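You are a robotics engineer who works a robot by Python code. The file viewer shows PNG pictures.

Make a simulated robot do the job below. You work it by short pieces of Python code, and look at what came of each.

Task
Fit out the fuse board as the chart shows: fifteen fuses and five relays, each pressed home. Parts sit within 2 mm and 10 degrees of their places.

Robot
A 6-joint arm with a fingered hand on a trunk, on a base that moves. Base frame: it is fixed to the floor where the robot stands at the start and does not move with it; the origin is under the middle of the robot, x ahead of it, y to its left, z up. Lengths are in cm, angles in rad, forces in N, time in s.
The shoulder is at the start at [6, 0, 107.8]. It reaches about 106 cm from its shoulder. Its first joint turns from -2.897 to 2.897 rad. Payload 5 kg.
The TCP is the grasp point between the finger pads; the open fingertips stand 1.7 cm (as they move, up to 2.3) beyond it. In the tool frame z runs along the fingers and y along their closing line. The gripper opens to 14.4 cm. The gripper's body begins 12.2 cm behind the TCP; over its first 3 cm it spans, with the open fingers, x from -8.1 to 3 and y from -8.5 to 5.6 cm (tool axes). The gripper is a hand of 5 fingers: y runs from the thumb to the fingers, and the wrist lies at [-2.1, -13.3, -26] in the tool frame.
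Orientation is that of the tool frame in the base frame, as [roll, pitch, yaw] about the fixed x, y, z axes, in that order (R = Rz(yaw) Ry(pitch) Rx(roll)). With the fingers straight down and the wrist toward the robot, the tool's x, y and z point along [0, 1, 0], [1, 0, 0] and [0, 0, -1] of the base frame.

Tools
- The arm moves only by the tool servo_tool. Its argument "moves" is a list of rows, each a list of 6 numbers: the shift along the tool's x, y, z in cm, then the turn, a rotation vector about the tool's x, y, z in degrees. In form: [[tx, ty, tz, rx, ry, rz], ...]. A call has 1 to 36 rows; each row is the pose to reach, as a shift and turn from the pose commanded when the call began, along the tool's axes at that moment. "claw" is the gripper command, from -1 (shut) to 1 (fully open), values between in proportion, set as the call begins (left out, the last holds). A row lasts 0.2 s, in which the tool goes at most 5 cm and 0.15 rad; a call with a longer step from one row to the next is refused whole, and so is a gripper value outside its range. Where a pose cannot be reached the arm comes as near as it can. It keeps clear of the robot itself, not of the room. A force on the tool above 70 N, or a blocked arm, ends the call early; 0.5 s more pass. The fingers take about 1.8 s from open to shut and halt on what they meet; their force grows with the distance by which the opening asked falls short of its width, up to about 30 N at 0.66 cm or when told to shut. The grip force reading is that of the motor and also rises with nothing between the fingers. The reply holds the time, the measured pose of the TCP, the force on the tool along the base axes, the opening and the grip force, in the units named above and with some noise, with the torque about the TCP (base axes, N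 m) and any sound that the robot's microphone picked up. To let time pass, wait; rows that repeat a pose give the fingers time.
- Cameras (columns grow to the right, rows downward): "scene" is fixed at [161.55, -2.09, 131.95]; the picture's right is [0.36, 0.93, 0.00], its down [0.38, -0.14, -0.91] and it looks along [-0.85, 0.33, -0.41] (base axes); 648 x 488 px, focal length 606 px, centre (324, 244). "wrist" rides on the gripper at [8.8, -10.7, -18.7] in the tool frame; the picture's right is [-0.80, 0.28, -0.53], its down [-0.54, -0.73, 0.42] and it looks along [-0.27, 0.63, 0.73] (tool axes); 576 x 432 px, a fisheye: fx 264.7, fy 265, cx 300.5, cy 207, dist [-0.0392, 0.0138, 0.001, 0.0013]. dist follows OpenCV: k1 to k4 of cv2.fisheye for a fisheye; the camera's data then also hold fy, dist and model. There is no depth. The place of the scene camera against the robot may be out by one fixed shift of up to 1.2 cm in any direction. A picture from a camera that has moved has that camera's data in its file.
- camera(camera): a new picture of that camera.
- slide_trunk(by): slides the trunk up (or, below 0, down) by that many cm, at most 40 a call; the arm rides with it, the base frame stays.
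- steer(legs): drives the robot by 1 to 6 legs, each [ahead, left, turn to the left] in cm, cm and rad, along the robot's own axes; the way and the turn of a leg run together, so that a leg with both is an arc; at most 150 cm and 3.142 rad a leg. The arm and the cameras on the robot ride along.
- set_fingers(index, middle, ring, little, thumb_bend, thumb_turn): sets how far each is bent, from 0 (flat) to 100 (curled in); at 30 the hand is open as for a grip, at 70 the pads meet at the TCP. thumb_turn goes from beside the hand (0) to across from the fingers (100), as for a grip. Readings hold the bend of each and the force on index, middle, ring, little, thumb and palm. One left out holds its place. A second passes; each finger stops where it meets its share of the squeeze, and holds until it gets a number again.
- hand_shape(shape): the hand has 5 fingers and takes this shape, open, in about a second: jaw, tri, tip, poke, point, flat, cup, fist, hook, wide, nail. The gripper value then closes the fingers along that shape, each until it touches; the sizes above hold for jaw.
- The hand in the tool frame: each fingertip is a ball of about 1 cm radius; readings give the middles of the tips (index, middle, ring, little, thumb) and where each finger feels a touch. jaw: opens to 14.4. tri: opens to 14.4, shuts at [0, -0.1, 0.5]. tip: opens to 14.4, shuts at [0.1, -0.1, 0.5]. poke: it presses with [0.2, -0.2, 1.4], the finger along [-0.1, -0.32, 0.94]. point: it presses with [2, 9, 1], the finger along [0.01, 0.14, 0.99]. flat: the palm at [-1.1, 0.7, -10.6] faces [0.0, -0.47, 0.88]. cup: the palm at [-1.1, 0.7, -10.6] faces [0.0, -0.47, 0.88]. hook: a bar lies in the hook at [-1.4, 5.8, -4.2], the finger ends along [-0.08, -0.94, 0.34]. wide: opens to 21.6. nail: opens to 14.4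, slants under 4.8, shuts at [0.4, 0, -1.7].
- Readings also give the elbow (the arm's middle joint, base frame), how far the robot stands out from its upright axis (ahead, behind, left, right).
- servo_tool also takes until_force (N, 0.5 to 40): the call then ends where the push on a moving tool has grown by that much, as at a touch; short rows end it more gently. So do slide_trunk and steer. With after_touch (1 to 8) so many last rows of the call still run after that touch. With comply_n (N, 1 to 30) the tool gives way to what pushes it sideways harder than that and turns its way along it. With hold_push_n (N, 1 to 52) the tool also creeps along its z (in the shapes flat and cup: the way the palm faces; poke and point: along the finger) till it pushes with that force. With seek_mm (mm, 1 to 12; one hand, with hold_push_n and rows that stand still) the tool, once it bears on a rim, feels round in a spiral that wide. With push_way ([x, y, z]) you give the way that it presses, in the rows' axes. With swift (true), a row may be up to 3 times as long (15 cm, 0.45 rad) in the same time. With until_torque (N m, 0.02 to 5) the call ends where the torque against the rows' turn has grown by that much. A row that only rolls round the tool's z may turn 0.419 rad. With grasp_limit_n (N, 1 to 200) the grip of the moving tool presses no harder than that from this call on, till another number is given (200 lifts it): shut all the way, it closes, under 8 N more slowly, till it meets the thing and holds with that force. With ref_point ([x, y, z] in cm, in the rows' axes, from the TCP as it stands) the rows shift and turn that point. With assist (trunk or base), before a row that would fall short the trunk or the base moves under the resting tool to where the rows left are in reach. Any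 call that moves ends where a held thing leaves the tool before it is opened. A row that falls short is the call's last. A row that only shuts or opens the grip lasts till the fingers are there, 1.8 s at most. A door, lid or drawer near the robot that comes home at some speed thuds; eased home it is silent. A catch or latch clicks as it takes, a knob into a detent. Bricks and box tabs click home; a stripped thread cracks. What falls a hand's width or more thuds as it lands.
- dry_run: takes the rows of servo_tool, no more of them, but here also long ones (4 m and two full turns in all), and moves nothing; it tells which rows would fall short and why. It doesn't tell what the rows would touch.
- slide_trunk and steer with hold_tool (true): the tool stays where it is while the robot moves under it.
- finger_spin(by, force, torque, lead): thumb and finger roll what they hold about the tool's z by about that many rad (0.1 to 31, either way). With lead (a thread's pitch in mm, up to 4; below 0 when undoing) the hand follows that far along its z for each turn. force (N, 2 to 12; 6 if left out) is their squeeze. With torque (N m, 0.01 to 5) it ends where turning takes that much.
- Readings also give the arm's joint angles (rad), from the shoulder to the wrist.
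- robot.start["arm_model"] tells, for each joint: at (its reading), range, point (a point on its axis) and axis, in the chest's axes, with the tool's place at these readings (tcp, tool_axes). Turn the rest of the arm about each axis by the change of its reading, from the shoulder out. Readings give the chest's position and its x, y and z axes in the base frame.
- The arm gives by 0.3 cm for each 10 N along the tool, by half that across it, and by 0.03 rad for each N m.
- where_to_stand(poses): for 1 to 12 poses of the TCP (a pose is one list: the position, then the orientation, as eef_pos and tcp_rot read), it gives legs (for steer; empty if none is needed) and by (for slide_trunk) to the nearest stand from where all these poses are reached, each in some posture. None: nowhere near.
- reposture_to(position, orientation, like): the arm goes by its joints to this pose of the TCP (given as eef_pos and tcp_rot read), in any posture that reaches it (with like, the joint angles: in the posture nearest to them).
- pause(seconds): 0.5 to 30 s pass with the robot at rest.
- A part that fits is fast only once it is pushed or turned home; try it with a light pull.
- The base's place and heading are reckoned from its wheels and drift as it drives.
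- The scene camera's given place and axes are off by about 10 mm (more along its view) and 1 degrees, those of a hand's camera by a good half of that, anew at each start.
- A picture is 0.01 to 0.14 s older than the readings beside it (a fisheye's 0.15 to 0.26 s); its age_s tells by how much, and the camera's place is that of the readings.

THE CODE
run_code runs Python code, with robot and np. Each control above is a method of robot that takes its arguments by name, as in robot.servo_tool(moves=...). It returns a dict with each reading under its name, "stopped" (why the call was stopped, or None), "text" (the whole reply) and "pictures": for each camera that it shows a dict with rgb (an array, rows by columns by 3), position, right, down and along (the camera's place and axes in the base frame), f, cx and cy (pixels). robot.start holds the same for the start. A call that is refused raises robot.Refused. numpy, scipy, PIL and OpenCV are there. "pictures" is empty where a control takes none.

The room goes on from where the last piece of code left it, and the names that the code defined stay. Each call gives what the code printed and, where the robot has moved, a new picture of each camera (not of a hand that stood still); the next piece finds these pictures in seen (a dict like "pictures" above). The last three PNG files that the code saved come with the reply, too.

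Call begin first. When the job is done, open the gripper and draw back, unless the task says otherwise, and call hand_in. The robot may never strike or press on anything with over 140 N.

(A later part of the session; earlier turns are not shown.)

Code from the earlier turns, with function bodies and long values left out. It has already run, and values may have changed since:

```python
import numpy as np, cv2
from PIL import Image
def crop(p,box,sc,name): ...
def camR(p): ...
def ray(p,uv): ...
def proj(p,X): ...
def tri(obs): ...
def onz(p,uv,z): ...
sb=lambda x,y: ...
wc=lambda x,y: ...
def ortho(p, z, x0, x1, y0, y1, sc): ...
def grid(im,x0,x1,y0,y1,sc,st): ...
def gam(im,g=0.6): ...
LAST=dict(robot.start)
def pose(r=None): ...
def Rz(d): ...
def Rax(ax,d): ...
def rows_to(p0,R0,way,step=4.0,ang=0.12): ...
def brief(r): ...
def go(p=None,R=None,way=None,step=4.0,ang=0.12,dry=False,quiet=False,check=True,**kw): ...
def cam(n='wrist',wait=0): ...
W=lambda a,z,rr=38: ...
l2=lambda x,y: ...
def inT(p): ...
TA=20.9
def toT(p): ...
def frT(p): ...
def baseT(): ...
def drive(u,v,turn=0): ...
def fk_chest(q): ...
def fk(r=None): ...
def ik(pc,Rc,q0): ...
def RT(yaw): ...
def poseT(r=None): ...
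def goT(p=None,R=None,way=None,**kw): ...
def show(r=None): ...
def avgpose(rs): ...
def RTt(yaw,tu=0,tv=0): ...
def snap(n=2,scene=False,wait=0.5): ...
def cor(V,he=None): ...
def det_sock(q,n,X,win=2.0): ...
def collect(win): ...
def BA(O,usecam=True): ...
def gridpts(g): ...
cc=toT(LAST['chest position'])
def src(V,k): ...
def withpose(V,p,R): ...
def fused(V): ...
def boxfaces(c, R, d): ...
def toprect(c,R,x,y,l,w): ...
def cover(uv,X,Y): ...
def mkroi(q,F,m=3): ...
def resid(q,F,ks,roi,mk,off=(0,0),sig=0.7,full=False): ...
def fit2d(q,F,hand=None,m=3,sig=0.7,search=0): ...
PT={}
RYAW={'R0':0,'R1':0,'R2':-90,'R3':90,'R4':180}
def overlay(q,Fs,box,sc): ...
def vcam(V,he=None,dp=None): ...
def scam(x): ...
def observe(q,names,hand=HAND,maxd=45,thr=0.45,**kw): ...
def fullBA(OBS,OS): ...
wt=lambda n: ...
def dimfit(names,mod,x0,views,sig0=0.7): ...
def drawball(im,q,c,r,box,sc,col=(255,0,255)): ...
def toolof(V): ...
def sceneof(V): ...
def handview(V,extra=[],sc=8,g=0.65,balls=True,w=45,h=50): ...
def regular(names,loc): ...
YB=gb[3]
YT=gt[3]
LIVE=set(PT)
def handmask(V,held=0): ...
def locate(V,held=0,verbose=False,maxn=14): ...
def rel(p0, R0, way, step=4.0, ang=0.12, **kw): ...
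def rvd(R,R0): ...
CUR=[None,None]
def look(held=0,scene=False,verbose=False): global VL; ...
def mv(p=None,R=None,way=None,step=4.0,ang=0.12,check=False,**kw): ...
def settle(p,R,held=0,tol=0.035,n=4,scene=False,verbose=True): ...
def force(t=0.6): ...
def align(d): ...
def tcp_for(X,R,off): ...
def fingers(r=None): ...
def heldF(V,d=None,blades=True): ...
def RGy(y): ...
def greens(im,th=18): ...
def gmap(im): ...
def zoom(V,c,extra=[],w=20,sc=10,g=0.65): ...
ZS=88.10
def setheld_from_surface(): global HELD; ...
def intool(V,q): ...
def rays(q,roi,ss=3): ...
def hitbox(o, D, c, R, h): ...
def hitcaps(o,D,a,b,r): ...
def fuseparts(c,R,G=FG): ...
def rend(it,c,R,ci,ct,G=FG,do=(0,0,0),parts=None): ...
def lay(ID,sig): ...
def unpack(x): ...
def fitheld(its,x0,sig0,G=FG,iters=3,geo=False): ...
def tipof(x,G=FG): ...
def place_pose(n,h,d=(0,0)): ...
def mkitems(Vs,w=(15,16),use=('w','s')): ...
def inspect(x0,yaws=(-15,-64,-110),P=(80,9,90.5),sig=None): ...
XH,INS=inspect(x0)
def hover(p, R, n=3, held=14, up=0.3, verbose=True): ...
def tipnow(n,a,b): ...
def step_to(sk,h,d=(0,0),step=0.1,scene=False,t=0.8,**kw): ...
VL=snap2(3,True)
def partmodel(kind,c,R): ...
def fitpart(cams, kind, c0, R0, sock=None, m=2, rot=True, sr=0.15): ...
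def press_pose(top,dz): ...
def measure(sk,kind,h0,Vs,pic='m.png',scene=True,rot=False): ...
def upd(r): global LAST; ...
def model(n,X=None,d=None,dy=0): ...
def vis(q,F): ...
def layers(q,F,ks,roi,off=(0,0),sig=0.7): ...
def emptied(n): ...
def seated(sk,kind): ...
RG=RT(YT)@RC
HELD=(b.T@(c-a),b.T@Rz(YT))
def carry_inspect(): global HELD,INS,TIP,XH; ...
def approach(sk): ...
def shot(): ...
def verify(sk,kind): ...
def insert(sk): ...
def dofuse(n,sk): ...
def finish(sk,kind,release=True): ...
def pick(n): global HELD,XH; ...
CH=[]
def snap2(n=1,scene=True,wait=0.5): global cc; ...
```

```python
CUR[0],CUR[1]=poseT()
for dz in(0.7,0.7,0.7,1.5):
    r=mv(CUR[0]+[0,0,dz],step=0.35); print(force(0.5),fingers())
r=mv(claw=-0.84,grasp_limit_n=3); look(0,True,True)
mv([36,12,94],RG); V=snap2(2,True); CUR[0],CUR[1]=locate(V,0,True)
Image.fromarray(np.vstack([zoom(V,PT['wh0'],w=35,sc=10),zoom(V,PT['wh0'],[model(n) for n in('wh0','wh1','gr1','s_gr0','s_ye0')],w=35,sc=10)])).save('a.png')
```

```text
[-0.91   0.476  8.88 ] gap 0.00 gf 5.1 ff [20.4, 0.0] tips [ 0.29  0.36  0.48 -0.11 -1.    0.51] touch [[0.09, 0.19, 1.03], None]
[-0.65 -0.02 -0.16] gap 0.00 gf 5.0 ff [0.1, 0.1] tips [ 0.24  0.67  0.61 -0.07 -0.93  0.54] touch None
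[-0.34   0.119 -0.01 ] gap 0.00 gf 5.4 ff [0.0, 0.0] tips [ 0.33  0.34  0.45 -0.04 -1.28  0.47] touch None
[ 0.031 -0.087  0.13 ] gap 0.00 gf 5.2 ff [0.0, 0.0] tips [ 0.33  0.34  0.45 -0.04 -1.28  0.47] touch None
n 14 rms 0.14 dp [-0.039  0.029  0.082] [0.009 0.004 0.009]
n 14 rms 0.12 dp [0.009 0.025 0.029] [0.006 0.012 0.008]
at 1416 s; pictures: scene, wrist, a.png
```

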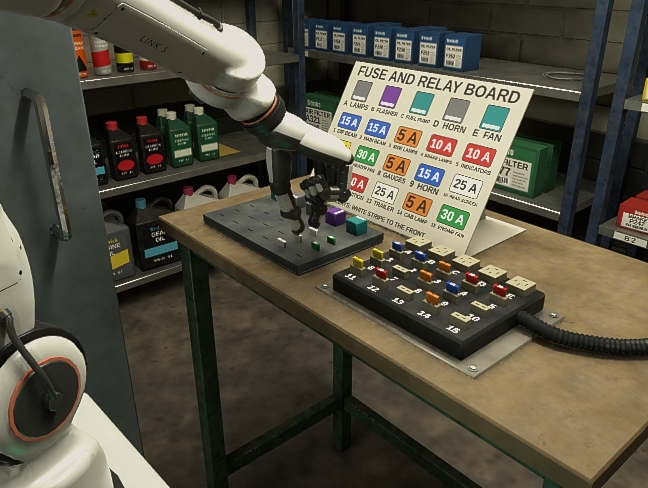

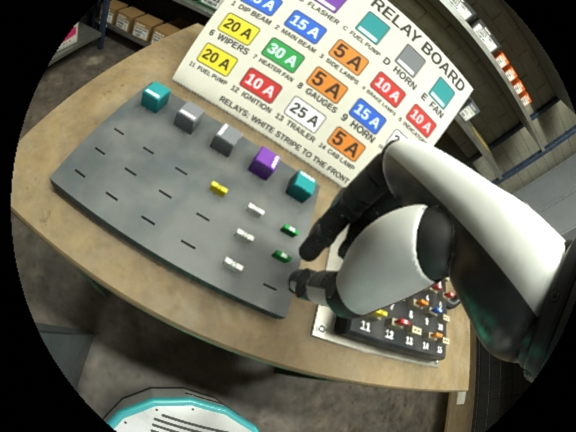

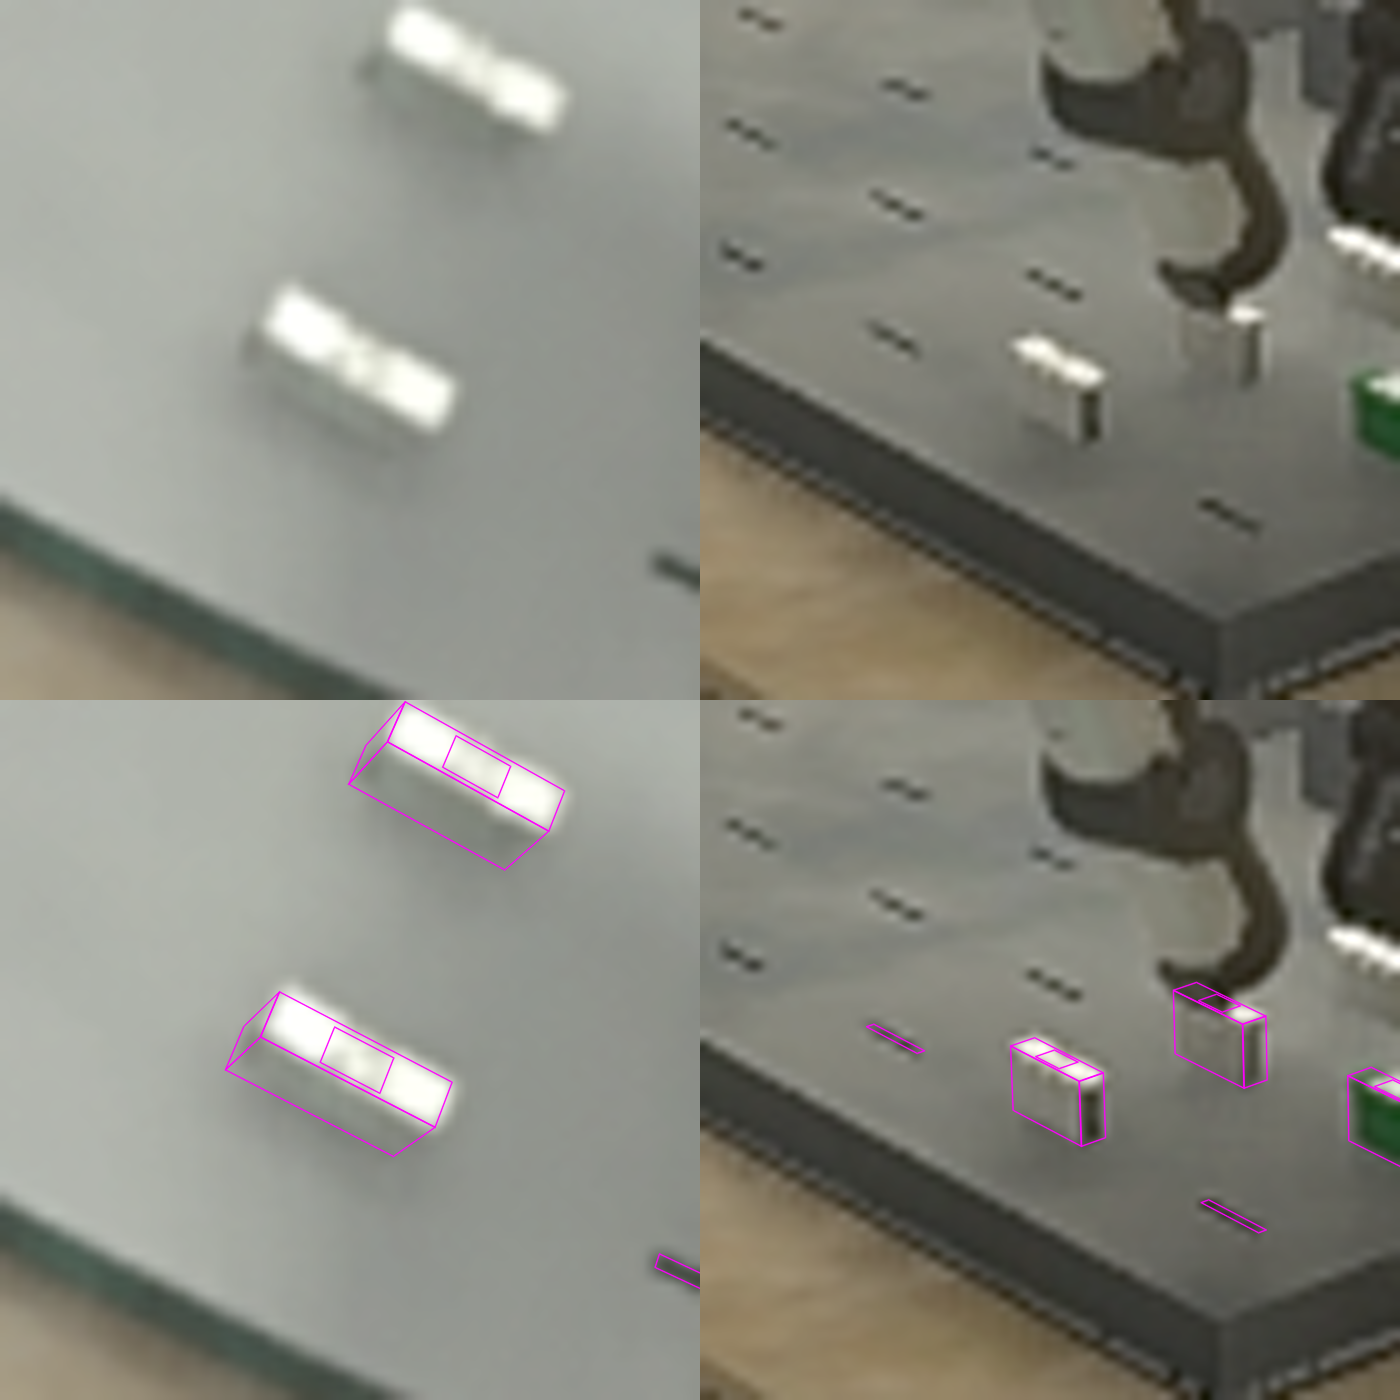

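```python
def ffs(): return [LAST['finger forces'][k] for k in(0,4)]
def pick(n):
    global HELD,XH
    X=PT[n]; LIVE.discard(n); g=tcp_for(X,RG,[0.12,0.0,0.55])
    z=max(CUR[0][2],96); mv(way=[(CUR[0]*[1,1,0]+[0,0,z],CUR[1]),(g*[1,1,0]+[0,0,96],RG),(g+[0,0,2.5],RG)],check=True,claw=-0.7,grasp_limit_n=3)
    for attempt in range(3):
        mv(claw=-0.84); print(' open',fingers())
        hover(g+[0,0,1.5],RG,2,held=0,verbose=False)
        tg=g+[0,0,-0.02]
        for i in range(10):
            mv(way=[(tg+[0,0,0.35],RG),(tg,RG)],step=0.3); F=force(0.6); keep=list(CUR); a,b=look(); e=Rz(-YT)@(a-g); CUR[0],CUR[1]=keep
            nail=max(ffs())
            if abs(e[0])<0.09 and abs(e[1])<0.05 and (e[2]<0.01 or (nail>0.4 and e[2]<0.05)) and F[2]<2.2: break
            CUR[0]=CUR[0]+0.5*(a-g)*[1,1,0]
            if F[2]>=2.2: tg=tg+[0,0,0.03]
            elif e[2]>=0.01 and F[2]<0.7: tg=tg-[0,0,0.04]
        print(n,'at fuse',i,e.round(2),F.round(1),nail,len(VL['O']),round(VL.get('rms',9),2))
        assert i<9,'not placed'
        HELD=(b.T@(X-a), b.T@Rz(YT)); p0=keep[0].copy(); CUR[0]=p0.copy()
        r=mv(claw=-1,grasp_limit_n=2.5)
        if min(ffs())<0.8: force(0.5)
        T=np.array(LAST['fingertips']); mid=(T[0,1]+T[4,1])/2; print(' shut',HELD[0].round(2),round(mid,2),fingers())
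        ok=min(ffs())>0.8 and max(ffs())<4.2 and -0.33<mid<0.2
        if ok:
            r=mv(p0+[0,0,0.4],RG,step=0.4); print(' half',fingers()); tz=[LAST['touch'][k][2] for k in(0,4)] if LAST.get('touch') and LAST['touch'][0] and LAST['touch'][4] else [9,9]
            ok=min(ffs())>0.9 and np.mean(tz)<0.75
        if ok: break
        mv(claw=-0.84); mv(p0+[0,0,2.5],RG,step=0.5); mv(claw=-0.6)
    assert ok,'no good grip'
    s=np.array([0,-0.6,0])
    r=mv(way=[(p0+[0,0,0.95],RG),(p0+s*0.5+[0,0,1.0],RG),(p0+s+[0,0,0.95],RG)]+[(p0+s+[0,0,z],RG) for z in(0.7,0.5,0.3,0.15,0.05)],step=0.6,until_force=7)
    F=force(0.6); a,b=look(14); print(' stood',r['stopped'],a[2].round(2),F.round(1),fingers())
    assert min(ffs())>0.8 and max(ffs())<6,'lost at the stand'
    for k in range(2):
        if a[2]<90.0: break
        mv([a[0],a[1],89.87],step=0.15); F=force(0.6); a,b=look(14); print(' stood',a[2].round(2),F.round(1))
    c=a+b@np.array([HELD[0][0],HELD[0][1],0.6]); c[2]=ZS+1.85; HELD=(b.T@(c-a),b.T@Rz(YT))
    r=mv(a+[0,0,0.8],step=0.4); r=mv(claw=-1,grasp_limit_n=5); force(0.5); print(' up',HELD[0].round(2),fingers())
    assert min(ffs())>2,'lost'
    look(14,True); emptied(n)
    Image.fromarray(np.hstack([zoom(VL,CUR[0]-[0,0,1]),zoom(VL,CUR[0]-[0,0,1],[heldF(VL)])])).save('pick.png')
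    XH=np.r_[HELD[0],2*np.radians([6,0,-5]),0.19,0.8,0.55,0.06,-1.05,0.39]
pick('wh0'); carry_inspect()
```

```text
open gap 0.83 gf 0.1 ff [0.0, 0.0] tips [ 0.13  1.62  0.53  0.   -1.69  0.5 ] touch None
wh0 at fuse 1 [ 0.02 -0.01 -0.02] [0.3 0.2 1.6] 1.1 14 0.11
 shut [0.15 0.01 0.53] -0.28 gap 0.01 gf 2.0 ff [2.9, 3.6] tips [ 0.23  0.87  0.61  0.02 -1.44  0.46] touch [[0.1, 0.06, 0.65], [0.27, -0.74, 0.89]]
 half gap 0.19 gf 1.8 ff [2.6, 2.7] tips [ 0.23  0.87  0.61 -0.04 -1.4   0.39] touch [[0.08, 0.17, 0.74], [0.04, -0.49, 0.54]]
 stood None 89.97 [-0.1  0.5  2.2] gap 0.22 gf 2.6 ff [2.9, 2.3] tips [ 0.2   0.83  0.67 -0.04 -1.4   0.39] touch [[0.21, -0.04, 0.67], [0.06, -0.48, 0.27]]
 up [0.15 0.03 0.02] gap 0.11 gf 5.3 ff [4.4, 4.4] tips [ 0.29  0.8   0.57  0.1  -1.27  0.38] touch [[0.24, 0.16, 0.38], [0.04, -0.42, 0.34]]
 carried None gap 0.05 gf 5.3 ff [4.8, 4.6] tips [ 0.18  0.89  0.62  0.05 -1.24  0.42] touch [[0.13, 0.17, 0.32], [0.1, -0.32, 0.34]]
held [ 0.19  -0.063 -0.033] [ 5.154 -0.032 -4.807] tip [ 0.183 -0.225  1.76 ] [ 0.186  0.737  0.522  0.079 -1.119  0.355] [-0.008  0.001 -0.009 -0.022  0.035 -0.011  0.06   0.035  0.035 -0.004]
gap 0.04 gf 5.3 ff [4.7, 4.5] tips [ 0.18  0.89  0.62  0.05 -1.24  0.42] touch [[0.07, 0.2, 0.25], [0.17, -0.36, 0.31]]
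at 1448 s; pictures: scene, wrist, pick.png, held.png
```

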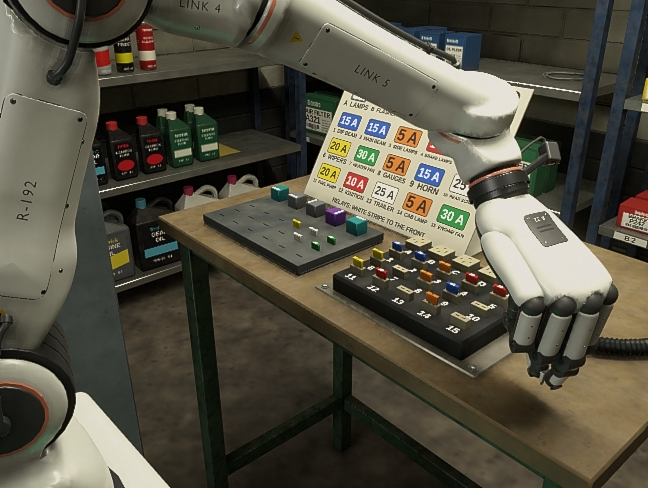

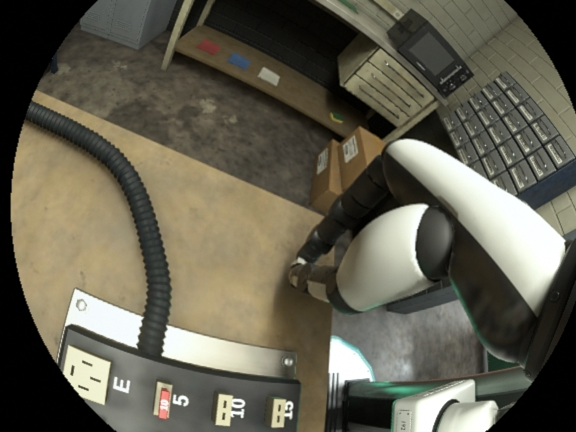

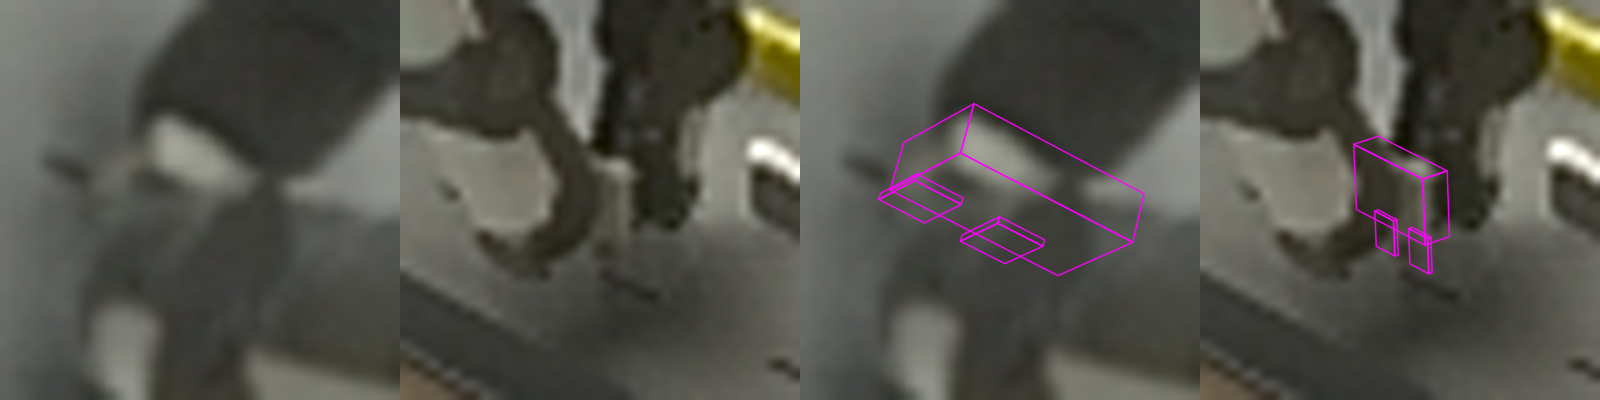

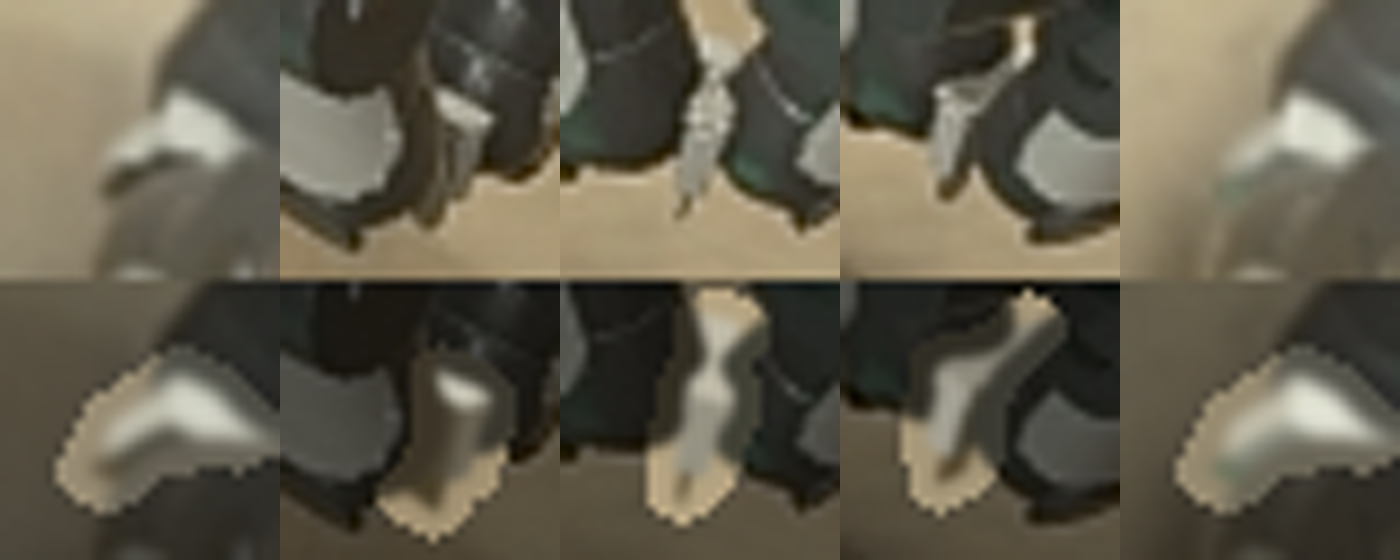

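```python
insert('13'); finish('13','wh'); verify('13','wh')
dofuse('wh1','10')
```

```text
hover bias [-0.028 -0.015  0.049] [0.027 0.009 0.023] [-0.35  0.05  0.08] 14 0.19
  h 0.22 [0.03 0.01 0.27] [-0.1  0.2 -0.7] [4.3, 4.1]
  h 0.09 [ 0.08 -0.02  0.15] [-0.4  0.5  0.8] [4.4, 4.1]
  h -0.04 [0.05 0.02 0.04] [ 0.1 -0.1  1.4] [4.3, 4.2]
  h -0.17 [ 0.01 -0.04 -0.09] [0.2 0.5 2.4] [4.8, 3.9]
  h -0.37 [ 0.07 -0.01 -0.19] [0.2 1.9 3.6] [13.8, 12.3]
  h -0.55 [ 0.03  0.05 -0.24] [0.1 1.  5.8] [13.2, 12.4]
  h -0.73 [ 0.06  0.05 -0.29] [-0.6  0.6  8.5] [13.6, 13.4]
  h -0.91 [ 0.04  0.04 -0.43] [-0.3  1.1  9.4] [14.0, 12.9]
  heard snap 1475.1
  h -1.09 [-0.02  0.04 -0.79] [ 0.6 -0.3 15. ] [15.3, 16.2]
 press [(0.15, 0.14, 0.0), (-0.1, 0.0, 2.5), (-0.35, -0.21, 6.0), (-0.55, -0.24, 8.4), (-0.7, -0.17, 10.4), (-0.85, -0.23, 21.7)]
13 top [ 0.039 -0.006  1.211] rot [ 0.  0. -0.]
 open gap 1.08 gf 0.0 ff [0.0, 0.1] tips [ 0.13  1.56  0.56  0.   -1.69  0.35] touch None
wh1 at fuse 0 [-0.03 -0.01  0.01] [-0.1  0.1  0.1] 0.0 14 0.14
 shut [0.09 0.01 0.56] -0.07 gap 0.17 gf 3.0 ff [1.8, 1.9] tips [ 0.23  1.12  0.63  0.02 -1.27  0.48] touch [[0.1, 0.3, 0.66], [0.09, -0.33, 0.58]]
 half gap 0.08 gf 2.8 ff [2.7, 2.6] tips [ 0.23  1.12  0.63  0.02 -1.27  0.48] touch [[0.11, 0.28, 0.7], [0.13, -0.23, 0.53]]
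 stood None 89.97 [-0.3 -0.3  0.8] gap 0.07 gf 2.4 ff [2.3, 2.4] tips [ 0.23  1.12  0.63  0.02 -1.27  0.48] touch [[0.07, 0.35, 0.33], [0.06, -0.2, 0.28]]
 up [0.09 0.03 0.02] gap 0.16 gf 5.3 ff [4.5, 4.6] tips [ 0.19  0.99  0.61  0.04 -1.04  0.43] touch [[0.12, 0.31, 0.3], [0.07, -0.29, 0.19]]
 carried None gap 0.16 gf 5.1 ff [4.5, 4.6] tips [ 0.19  0.99  0.61  0.04 -1.04  0.43] touch [[0.09, 0.38, 0.31], [0.12, -0.28, 0.35]]
held [ 0.173  0.051 -0.045] [ 5.203  0.758 -5.351] tip [ 0.189 -0.113  1.747] [ 0.168  0.858  0.53   0.041 -0.997  0.367] [-0.033 -0.002 -0.028 -0.02   0.039  0.01   0.06   0.025  0.022 -0.015]
gap 0.16 gf 4.5 ff [4.6, 4.5] tips [ 0.19  0.99  0.61  0.04 -1.04  0.43] touch [[0.14, 0.35, 0.32], [0.11, -0.16, 0.19]]
hover bias [ 0.07  -0.028  0.041] [0.006 0.018 0.024] [-0.16  0.04 -0.01] 12 0.21
  h 0.22 [-0.04  0.04  0.24] [-0.2 -0.2 -0.1] [4.5, 4.5]
  h 0.09 [-0.04 -0.03  0.1 ] [-0.3  0.4  0.7] [4.7, 4.3]
  h -0.04 [-0.04  0.01  0.02] [ 0.2 -0.4  2.1] [4.6, 4.7]
  h -0.24 [-0.03  0.   -0.08] [ 0.2 -0.3  4.2] [13.3, 13.5]
  h -0.42 [ 0.01  0.01 -0.18] [ 0.2 -0.2  5. ] [13.9, 14.1]
  h -0.60 [ 0.02  0.   -0.26] [ 0.6 -0.2  6.4] [14.1, 14.2]
  h -0.78 [ 0.05  0.03 -0.34] [ 1.2 -0.3  8. ] [14.1, 14.8]
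  h -0.96 [ 0.05  0.02 -0.5 ] [ 0.8 -1.  10.3] [14.0, 15.0]
  heard snap 1556.1
  h -1.14 [ 0.04  0.03 -0.65] [ 1.1 -0.7  8.5] [14.2, 15.6]
 press [(0.15, 0.13, 1.4), (-0.1, 0.07, 4.2), (-0.35, 0.04, 7.2), (-0.55, 0.02, 10.8), (-0.7, -0.18, 20.9)]
10 top [ 0.041 -0.015  1.231] rot [-0. -0.  0.]
at 1578 s; pictures: scene, wrist, pick.png, held.png, m_10.png
```

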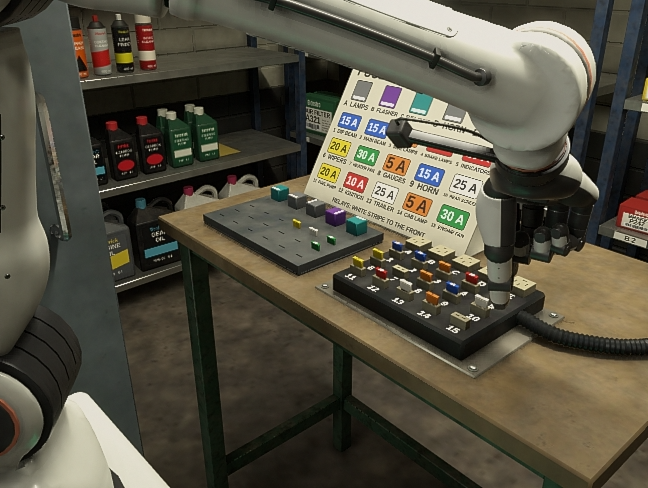

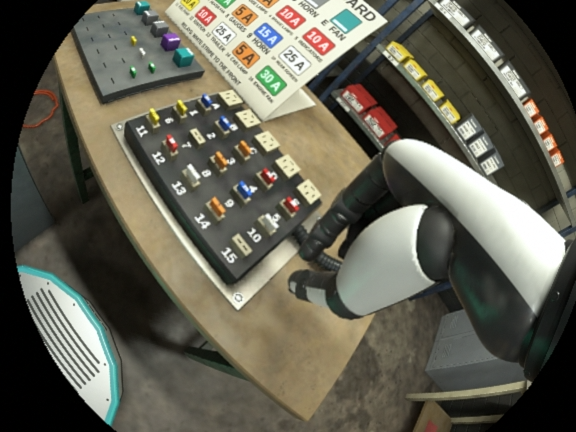

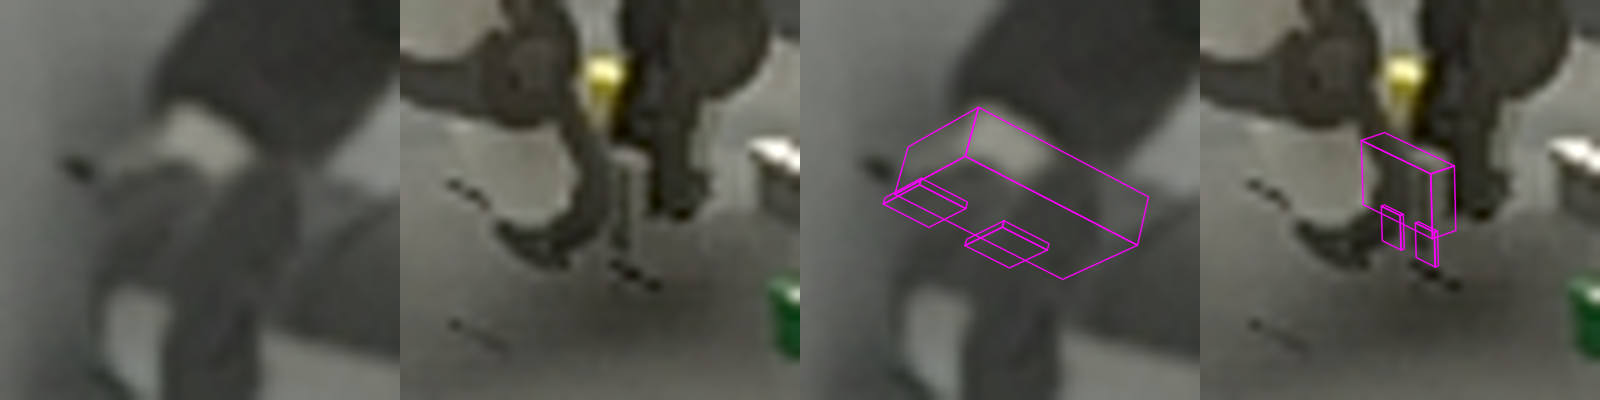

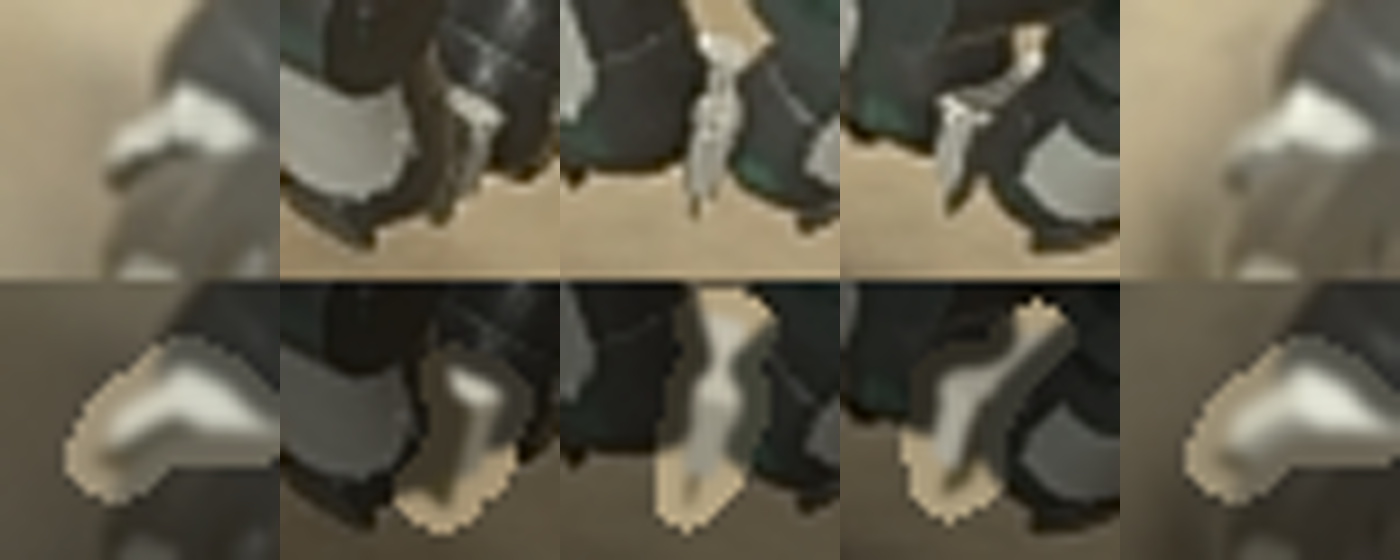

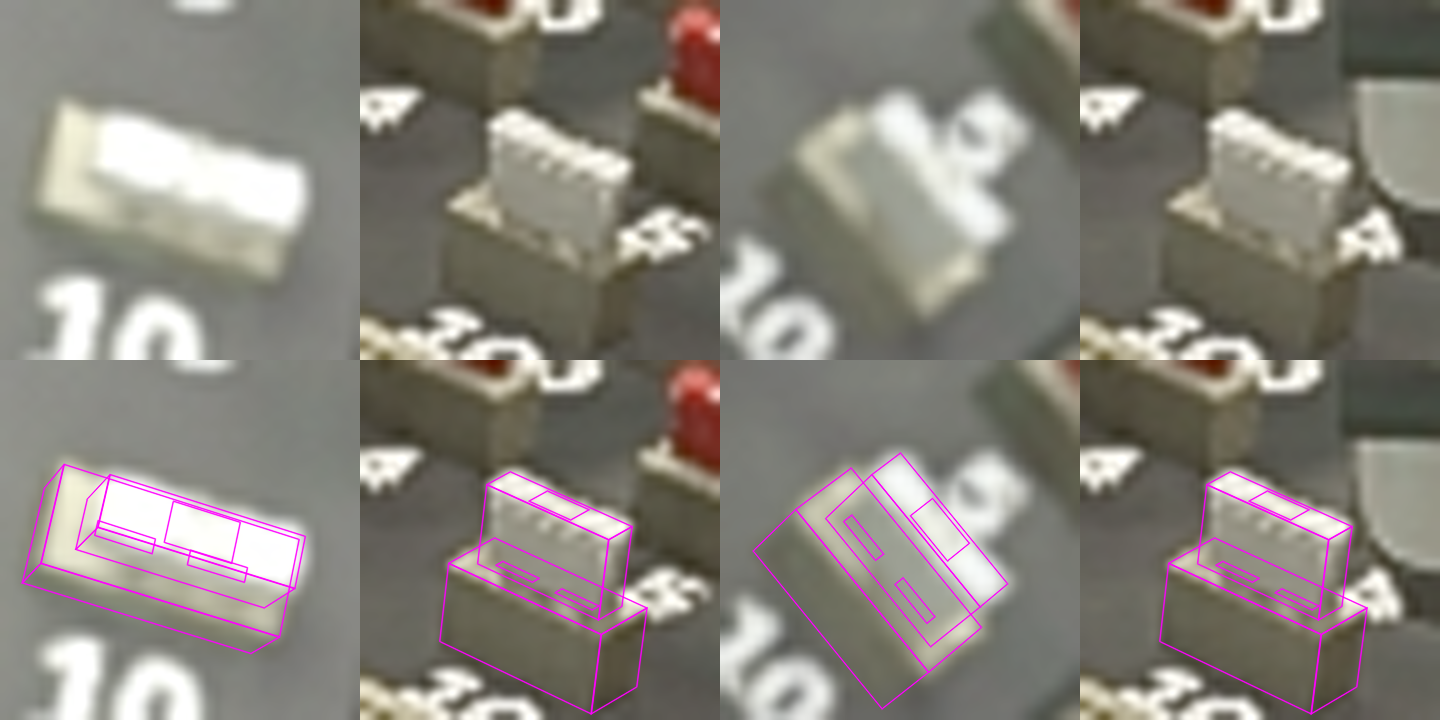

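```python
dofuse('gr1','7')
```

```text
open gap 1.46 gf 3.1 ff [0.0, 0.0] tips [ 0.01  1.37  0.5   0.01 -1.6   0.28] touch None
gr1 at fuse 2 [-0.01  0.04 -0.01] [ 0.2 -0.1  0.1] 0.1 14 0.13
 shut [ 0.1  -0.04  0.54] -0.09 gap 0.51 gf 2.6 ff [1.9, 1.8] tips [ 0.18  1.11  0.52 -0.04 -1.3   0.38] touch [[0.04, 0.18, 0.47], [0.09, -0.34, 0.47]]
 half gap 0.42 gf 2.8 ff [2.1, 2.0] tips [ 0.24  1.02  0.55 -0.04 -1.3   0.38] touch [[0.06, 0.33, 0.49], [0.16, -0.31, 0.55]]
 stood None 89.94 [-0.3  0.   0.7] gap 0.26 gf 2.7 ff [1.5, 1.5] tips [ 0.24  1.02  0.55  0.05 -1.2   0.41] touch [[0.09, 0.31, 0.26], [0.06, -0.25, 0.21]]
 up [ 0.11 -0.03 -0.01] gap 0.44 gf 5.3 ff [4.1, 3.9] tips [ 0.13  1.    0.53  0.13 -1.11  0.46] touch [[0.2, 0.34, 0.35], [0.1, -0.16, 0.19]]
 carried None gap 0.44 gf 4.8 ff [4.0, 3.9] tips [ 0.13  1.    0.53  0.13 -1.11  0.46] touch [[0.17, 0.29, 0.26], [0.04, -0.22, 0.17]]
held [ 0.149  0.051 -0.159] [ 3.533  0.804 -3.903] tip [ 0.17  -0.061  1.638] [ 0.176  0.938  0.487  0.107 -1.084  0.379] [-0.005  0.013 -0.005 -0.033  0.013  0.012  0.02   0.022 -0.002  0.001]
gap 0.44 gf 5.0 ff [3.9, 3.8] tips [ 0.13  1.    0.53  0.13 -1.11  0.46] touch [[0.15, 0.25, 0.26], [0.15, -0.17, 0.28]]
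hover bias [ 0.065 -0.077  0.079] [0.033 0.026 0.032] [-0.1  -0.06  0.07] 14 0.11
  h 0.22 [ 0.01 -0.01  0.24] [-0.  -0.1  0.4] [3.9, 3.6]
  h 0.09 [-0.02  0.03  0.14] [ 0.3 -0.2  1.7] [3.7, 3.7]
  h -0.04 [0.01 0.02 0.04] [0.1 0.1 1.8] [3.7, 3.7]
  h -0.17 [ 0.05  0.02 -0.11] [-0.2  0.1  2.9] [3.9, 3.9]
  h -0.37 [ 0.02 -0.   -0.21] [1.1 1.2 4.2] [12.6, 11.7]
  h -0.55 [-0.01  0.05 -0.29] [ 1.  -0.7  6.2] [12.1, 13.5]
  h -0.73 [ 0.04  0.04 -0.35] [ 0.7 -1.1  8. ] [12.2, 13.9]
  h -0.91 [ 0.01  0.03 -0.47] [ 0.6 -1.8 10.2] [12.2, 14.4]
  h -1.09 [-0.01  0.03 -0.61] [ 1.4 -1.9  9.6] [12.3, 15.5]
  heard snap 1644.6
  h -1.27 [-0.08  0.1  -0.86] [ 0.2 -3.5 18.9] [7.6, 12.9]
 press [(0.15, 0.1, 1.3), (-0.1, 0.0, 4.0), (-0.35, -0.04, 7.3), (-0.55, -0.14, 9.9), (-0.7, -0.1, 12.4), (-0.85, -0.19, 22.6)]
7 top [ 0.041 -0.019  1.301] rot [-0. -0. -0.]
at 1668 s; pictures: scene, wrist, pick.png, held.png, m_7.png
```

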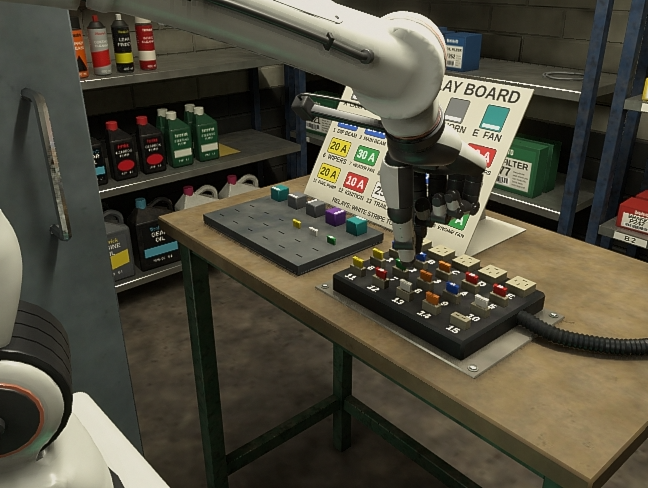

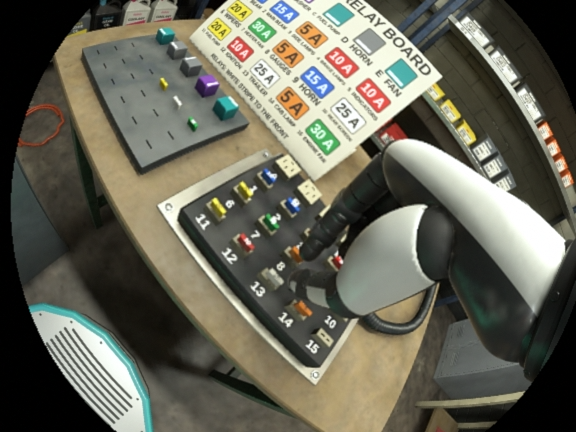

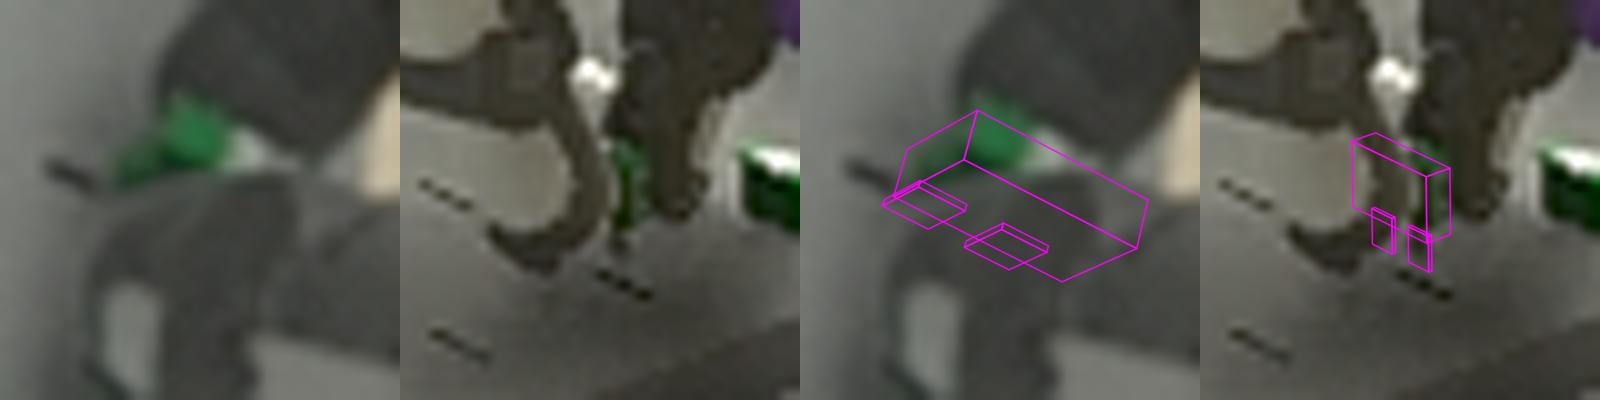

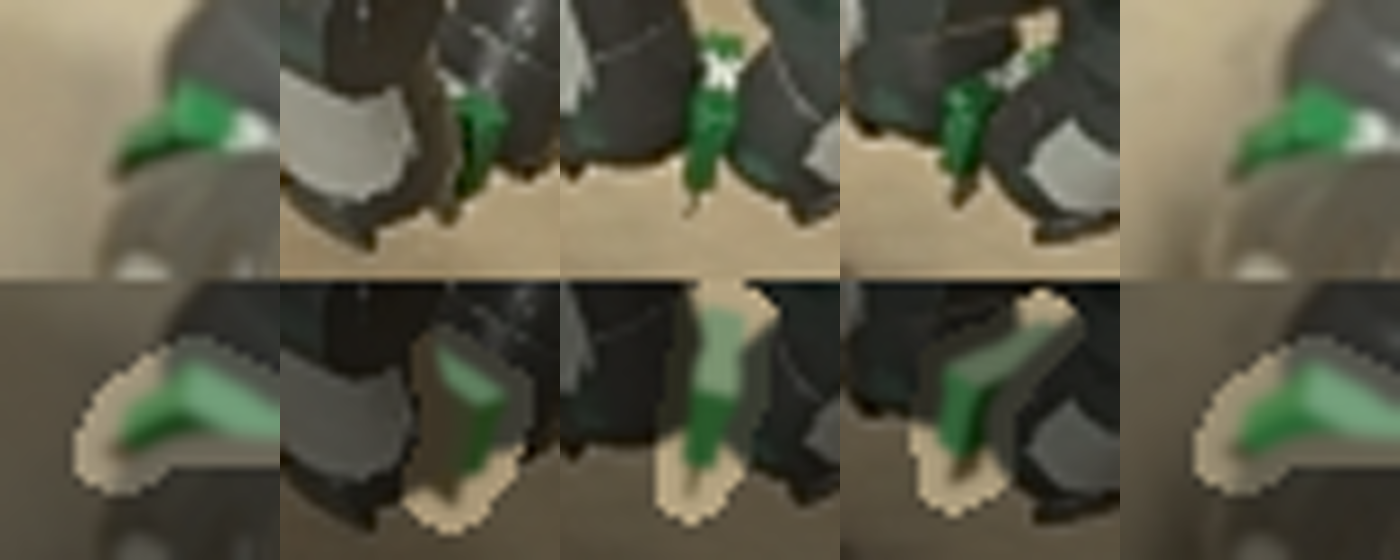

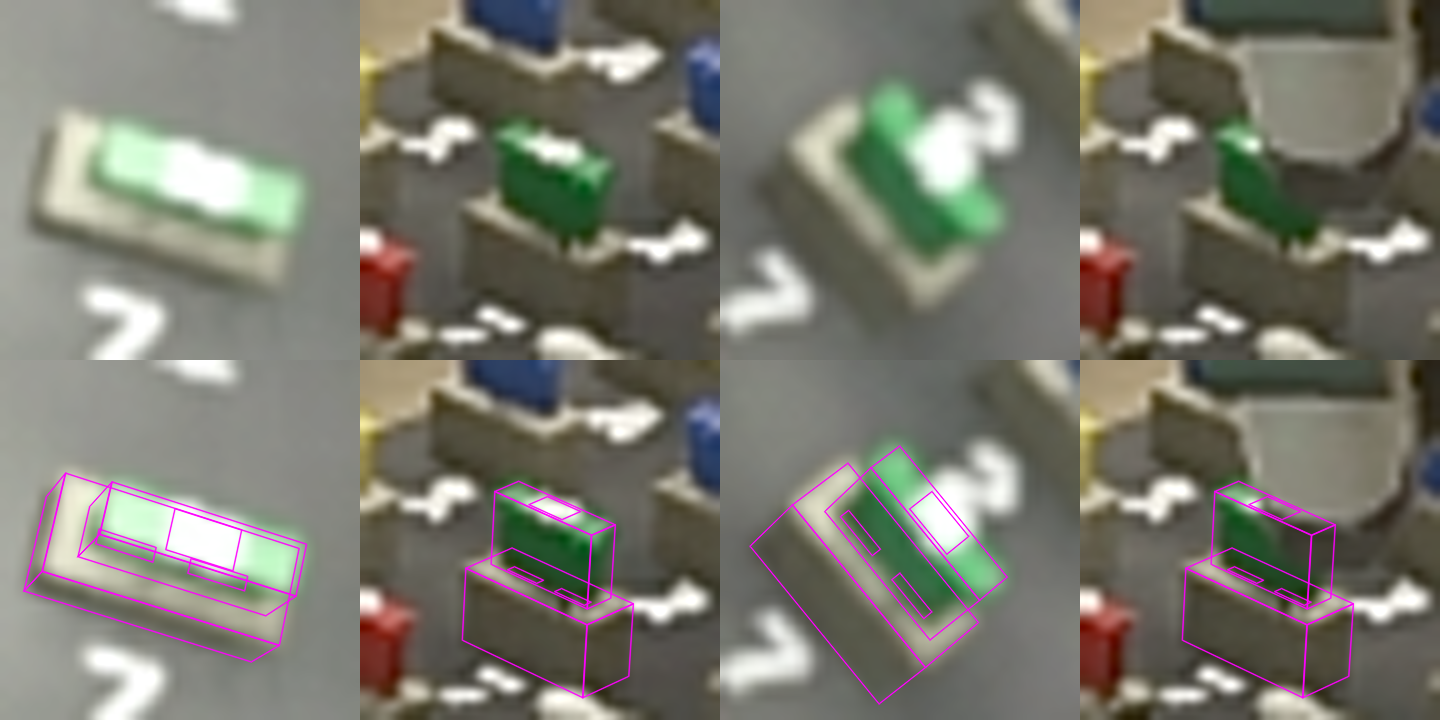

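```python
RCR=align([0.07,4.6,0.13])
def RR(y): return RT(YB+y)@RCR
def reach(P,R,q0=None):
    Cn=Rz(-TA)@np.array(LAST['chest axes']).T; q,e=ik(Cn.T@(np.array(P,float)-cc),Cn.T@R,q0 if q0 is not None else LAST['joint angles']); return q.round(2),round(e,2)
for nm,P,y in(('R3',PT['R3'],0),('B',PT['B']+[0,0,2.2],-90),('R4',PT['R4'],90),('E',PT['E']+[0,0,2.2],-90),('R0',PT['R0'],0),('R2',PT['R2'],-90),('R2 up',PT['R2']+[0,0,5],-90)):
    print(nm,reach(P,RR(y),[0,0.5,0,1.5,0 if y>=0 else -1.1,1.3,-y/50]))
def pickrelay(n,y):
    global HELD,XH
    X=PT[n]; R=RR(y); g=tcp_for(X,R,[0.06,0.0,-0.4])
    z=max(CUR[0][2],97.5); mv(way=[(CUR[0]*[1,1,0]+[0,0,z],CUR[1]),([g[0],17,97.5],R),(g*[1,1,0]+[0,0,96],R)],check=True,claw=-0.47,grasp_limit_n=3); force(0.5); print(fingers())
    look(); LIVE.discard(n); mv(g+[0,0,3.2],R,step=1); hover(g+[0,0,2.8],R,2,held=30)
    r=mv(g+[0,0,0.3],R,step=0.5,until_force=4); assert not r['stopped'],r['stopped']
    for i in range(5):
        mv(way=[(g+[0,0,0.3],R),(g,R)],step=0.3); F=force(0.6); keep=list(CUR); a,b=look(30,True); e=b.T@(a-g); CUR[0],CUR[1]=keep
        if np.abs(e[:2]).max()<0.07: break
        CUR[0]=CUR[0]+0.6*(a-g)
    print(n,'at relay',i,e.round(2),F.round(1),fingers(),len(VL['O']))
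    ims=[np.hstack([zoom(VL,X-[0,0,1],w=40,sc=5),zoom(VL,X-[0,0,1],[model(n)],w=40,sc=5)])]
    HELD=(b.T@(X-a), b.T@Rz(YT+RYAW[n])); p0=CUR[0].copy()
    mv(claw=-1,grasp_limit_n=4); force(0.5); print(' shut',fingers()); mv(claw=-1,grasp_limit_n=10); print(' firm',force(0.5),fingers()); assert min(ffs())>4
    for dz in(0.5,1.2,2.5): r=mv(p0+[0,0,dz],R,step=0.4); print(' lift',force(0.5).round(1),ffs(),r['stopped'])
    assert min(ffs())>4
    look(30,True); ims.append(np.hstack([zoom(VL,CUR[0]-[0,0,1],w=40,sc=5),zoom(VL,CUR[0]-[0,0,1],[heldR(VL)],w=40,sc=5)])); Image.fromarray(np.vstack(ims)).save('pick.png')
def heldR(V):
    tp,tR=toolof(V); return partmodel('R',tp+tR@HELD[0],tR@HELD[1])
pickrelay('R3',0)
```

```text
R3 (array([-0.4 ,  0.28,  0.  ,  1.73, -0.69,  0.65,  0.64]), np.float64(0.0))
B (array([-0.2 ,  0.55,  0.  ,  1.29, -1.23,  1.82,  1.35]), np.float64(0.0))
R4 (array([-0.03,  0.61,  0.  ,  1.25,  0.25,  1.54, -2.15]), np.float64(0.0))
E (array([ 0.03,  0.5 ,  0.  ,  1.36, -1.18,  1.62,  1.28]), np.float64(0.0))
R0 (array([-0.65,  0.53,  0.  ,  1.38, -0.84,  0.91,  0.79]), np.float64(0.0))
R2 (array([-0.6 ,  1.08,  0.  ,  0.46, -1.66,  2.62,  0.99]), np.float64(0.0))
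R2 up (array([-0.6 ,  1.08,  0.  ,  0.34, -1.91,  2.86,  0.71]), np.float64(0.58))
gap 3.58 gf 0.1 ff [0.0, 0.0] tips [-0.01  2.84  0.58  0.04 -3.04  0.44] touch None
hover bias [-0.063 -0.04   0.034] [0.023 0.04  0.008] [ 0.06 -0.22 -0.1 ] 14 0.15
R3 at relay 1 [ 0.05  0.02 -0.  ] [ 0.   0.1 -0.3] gap 3.58 gf 0.1 ff [0.0, 0.1] tips [-0.01  2.84  0.58  0.04 -3.04  0.44] touch None 14
 shut gap 2.25 gf 3.9 ff [3.8, 3.8] tips [ 0.16  2.22  0.66  0.06 -2.23  0.44] touch [[0.11, 1.34, 0.58], [-0.05, -1.39, 0.45]]
 firm [-0.276  0.427  0.26 ] gap 2.34 gf 10.2 ff [9.8, 9.9] tips [ 0.11  2.2   0.56  0.02 -2.21  0.42] touch [[0.16, 1.54, 0.56], [0.06, -1.36, 0.39]]
 lift [-0.  -0.  -0.1] [9.8, 9.8] None
 lift [-0.3  0.1 -0.5] [9.8, 9.7] None
 lift [ 0.2  0.4 -0.2] [9.8, 9.8] None
at 1690 s; pictures: scene, wrist, pick.png
```

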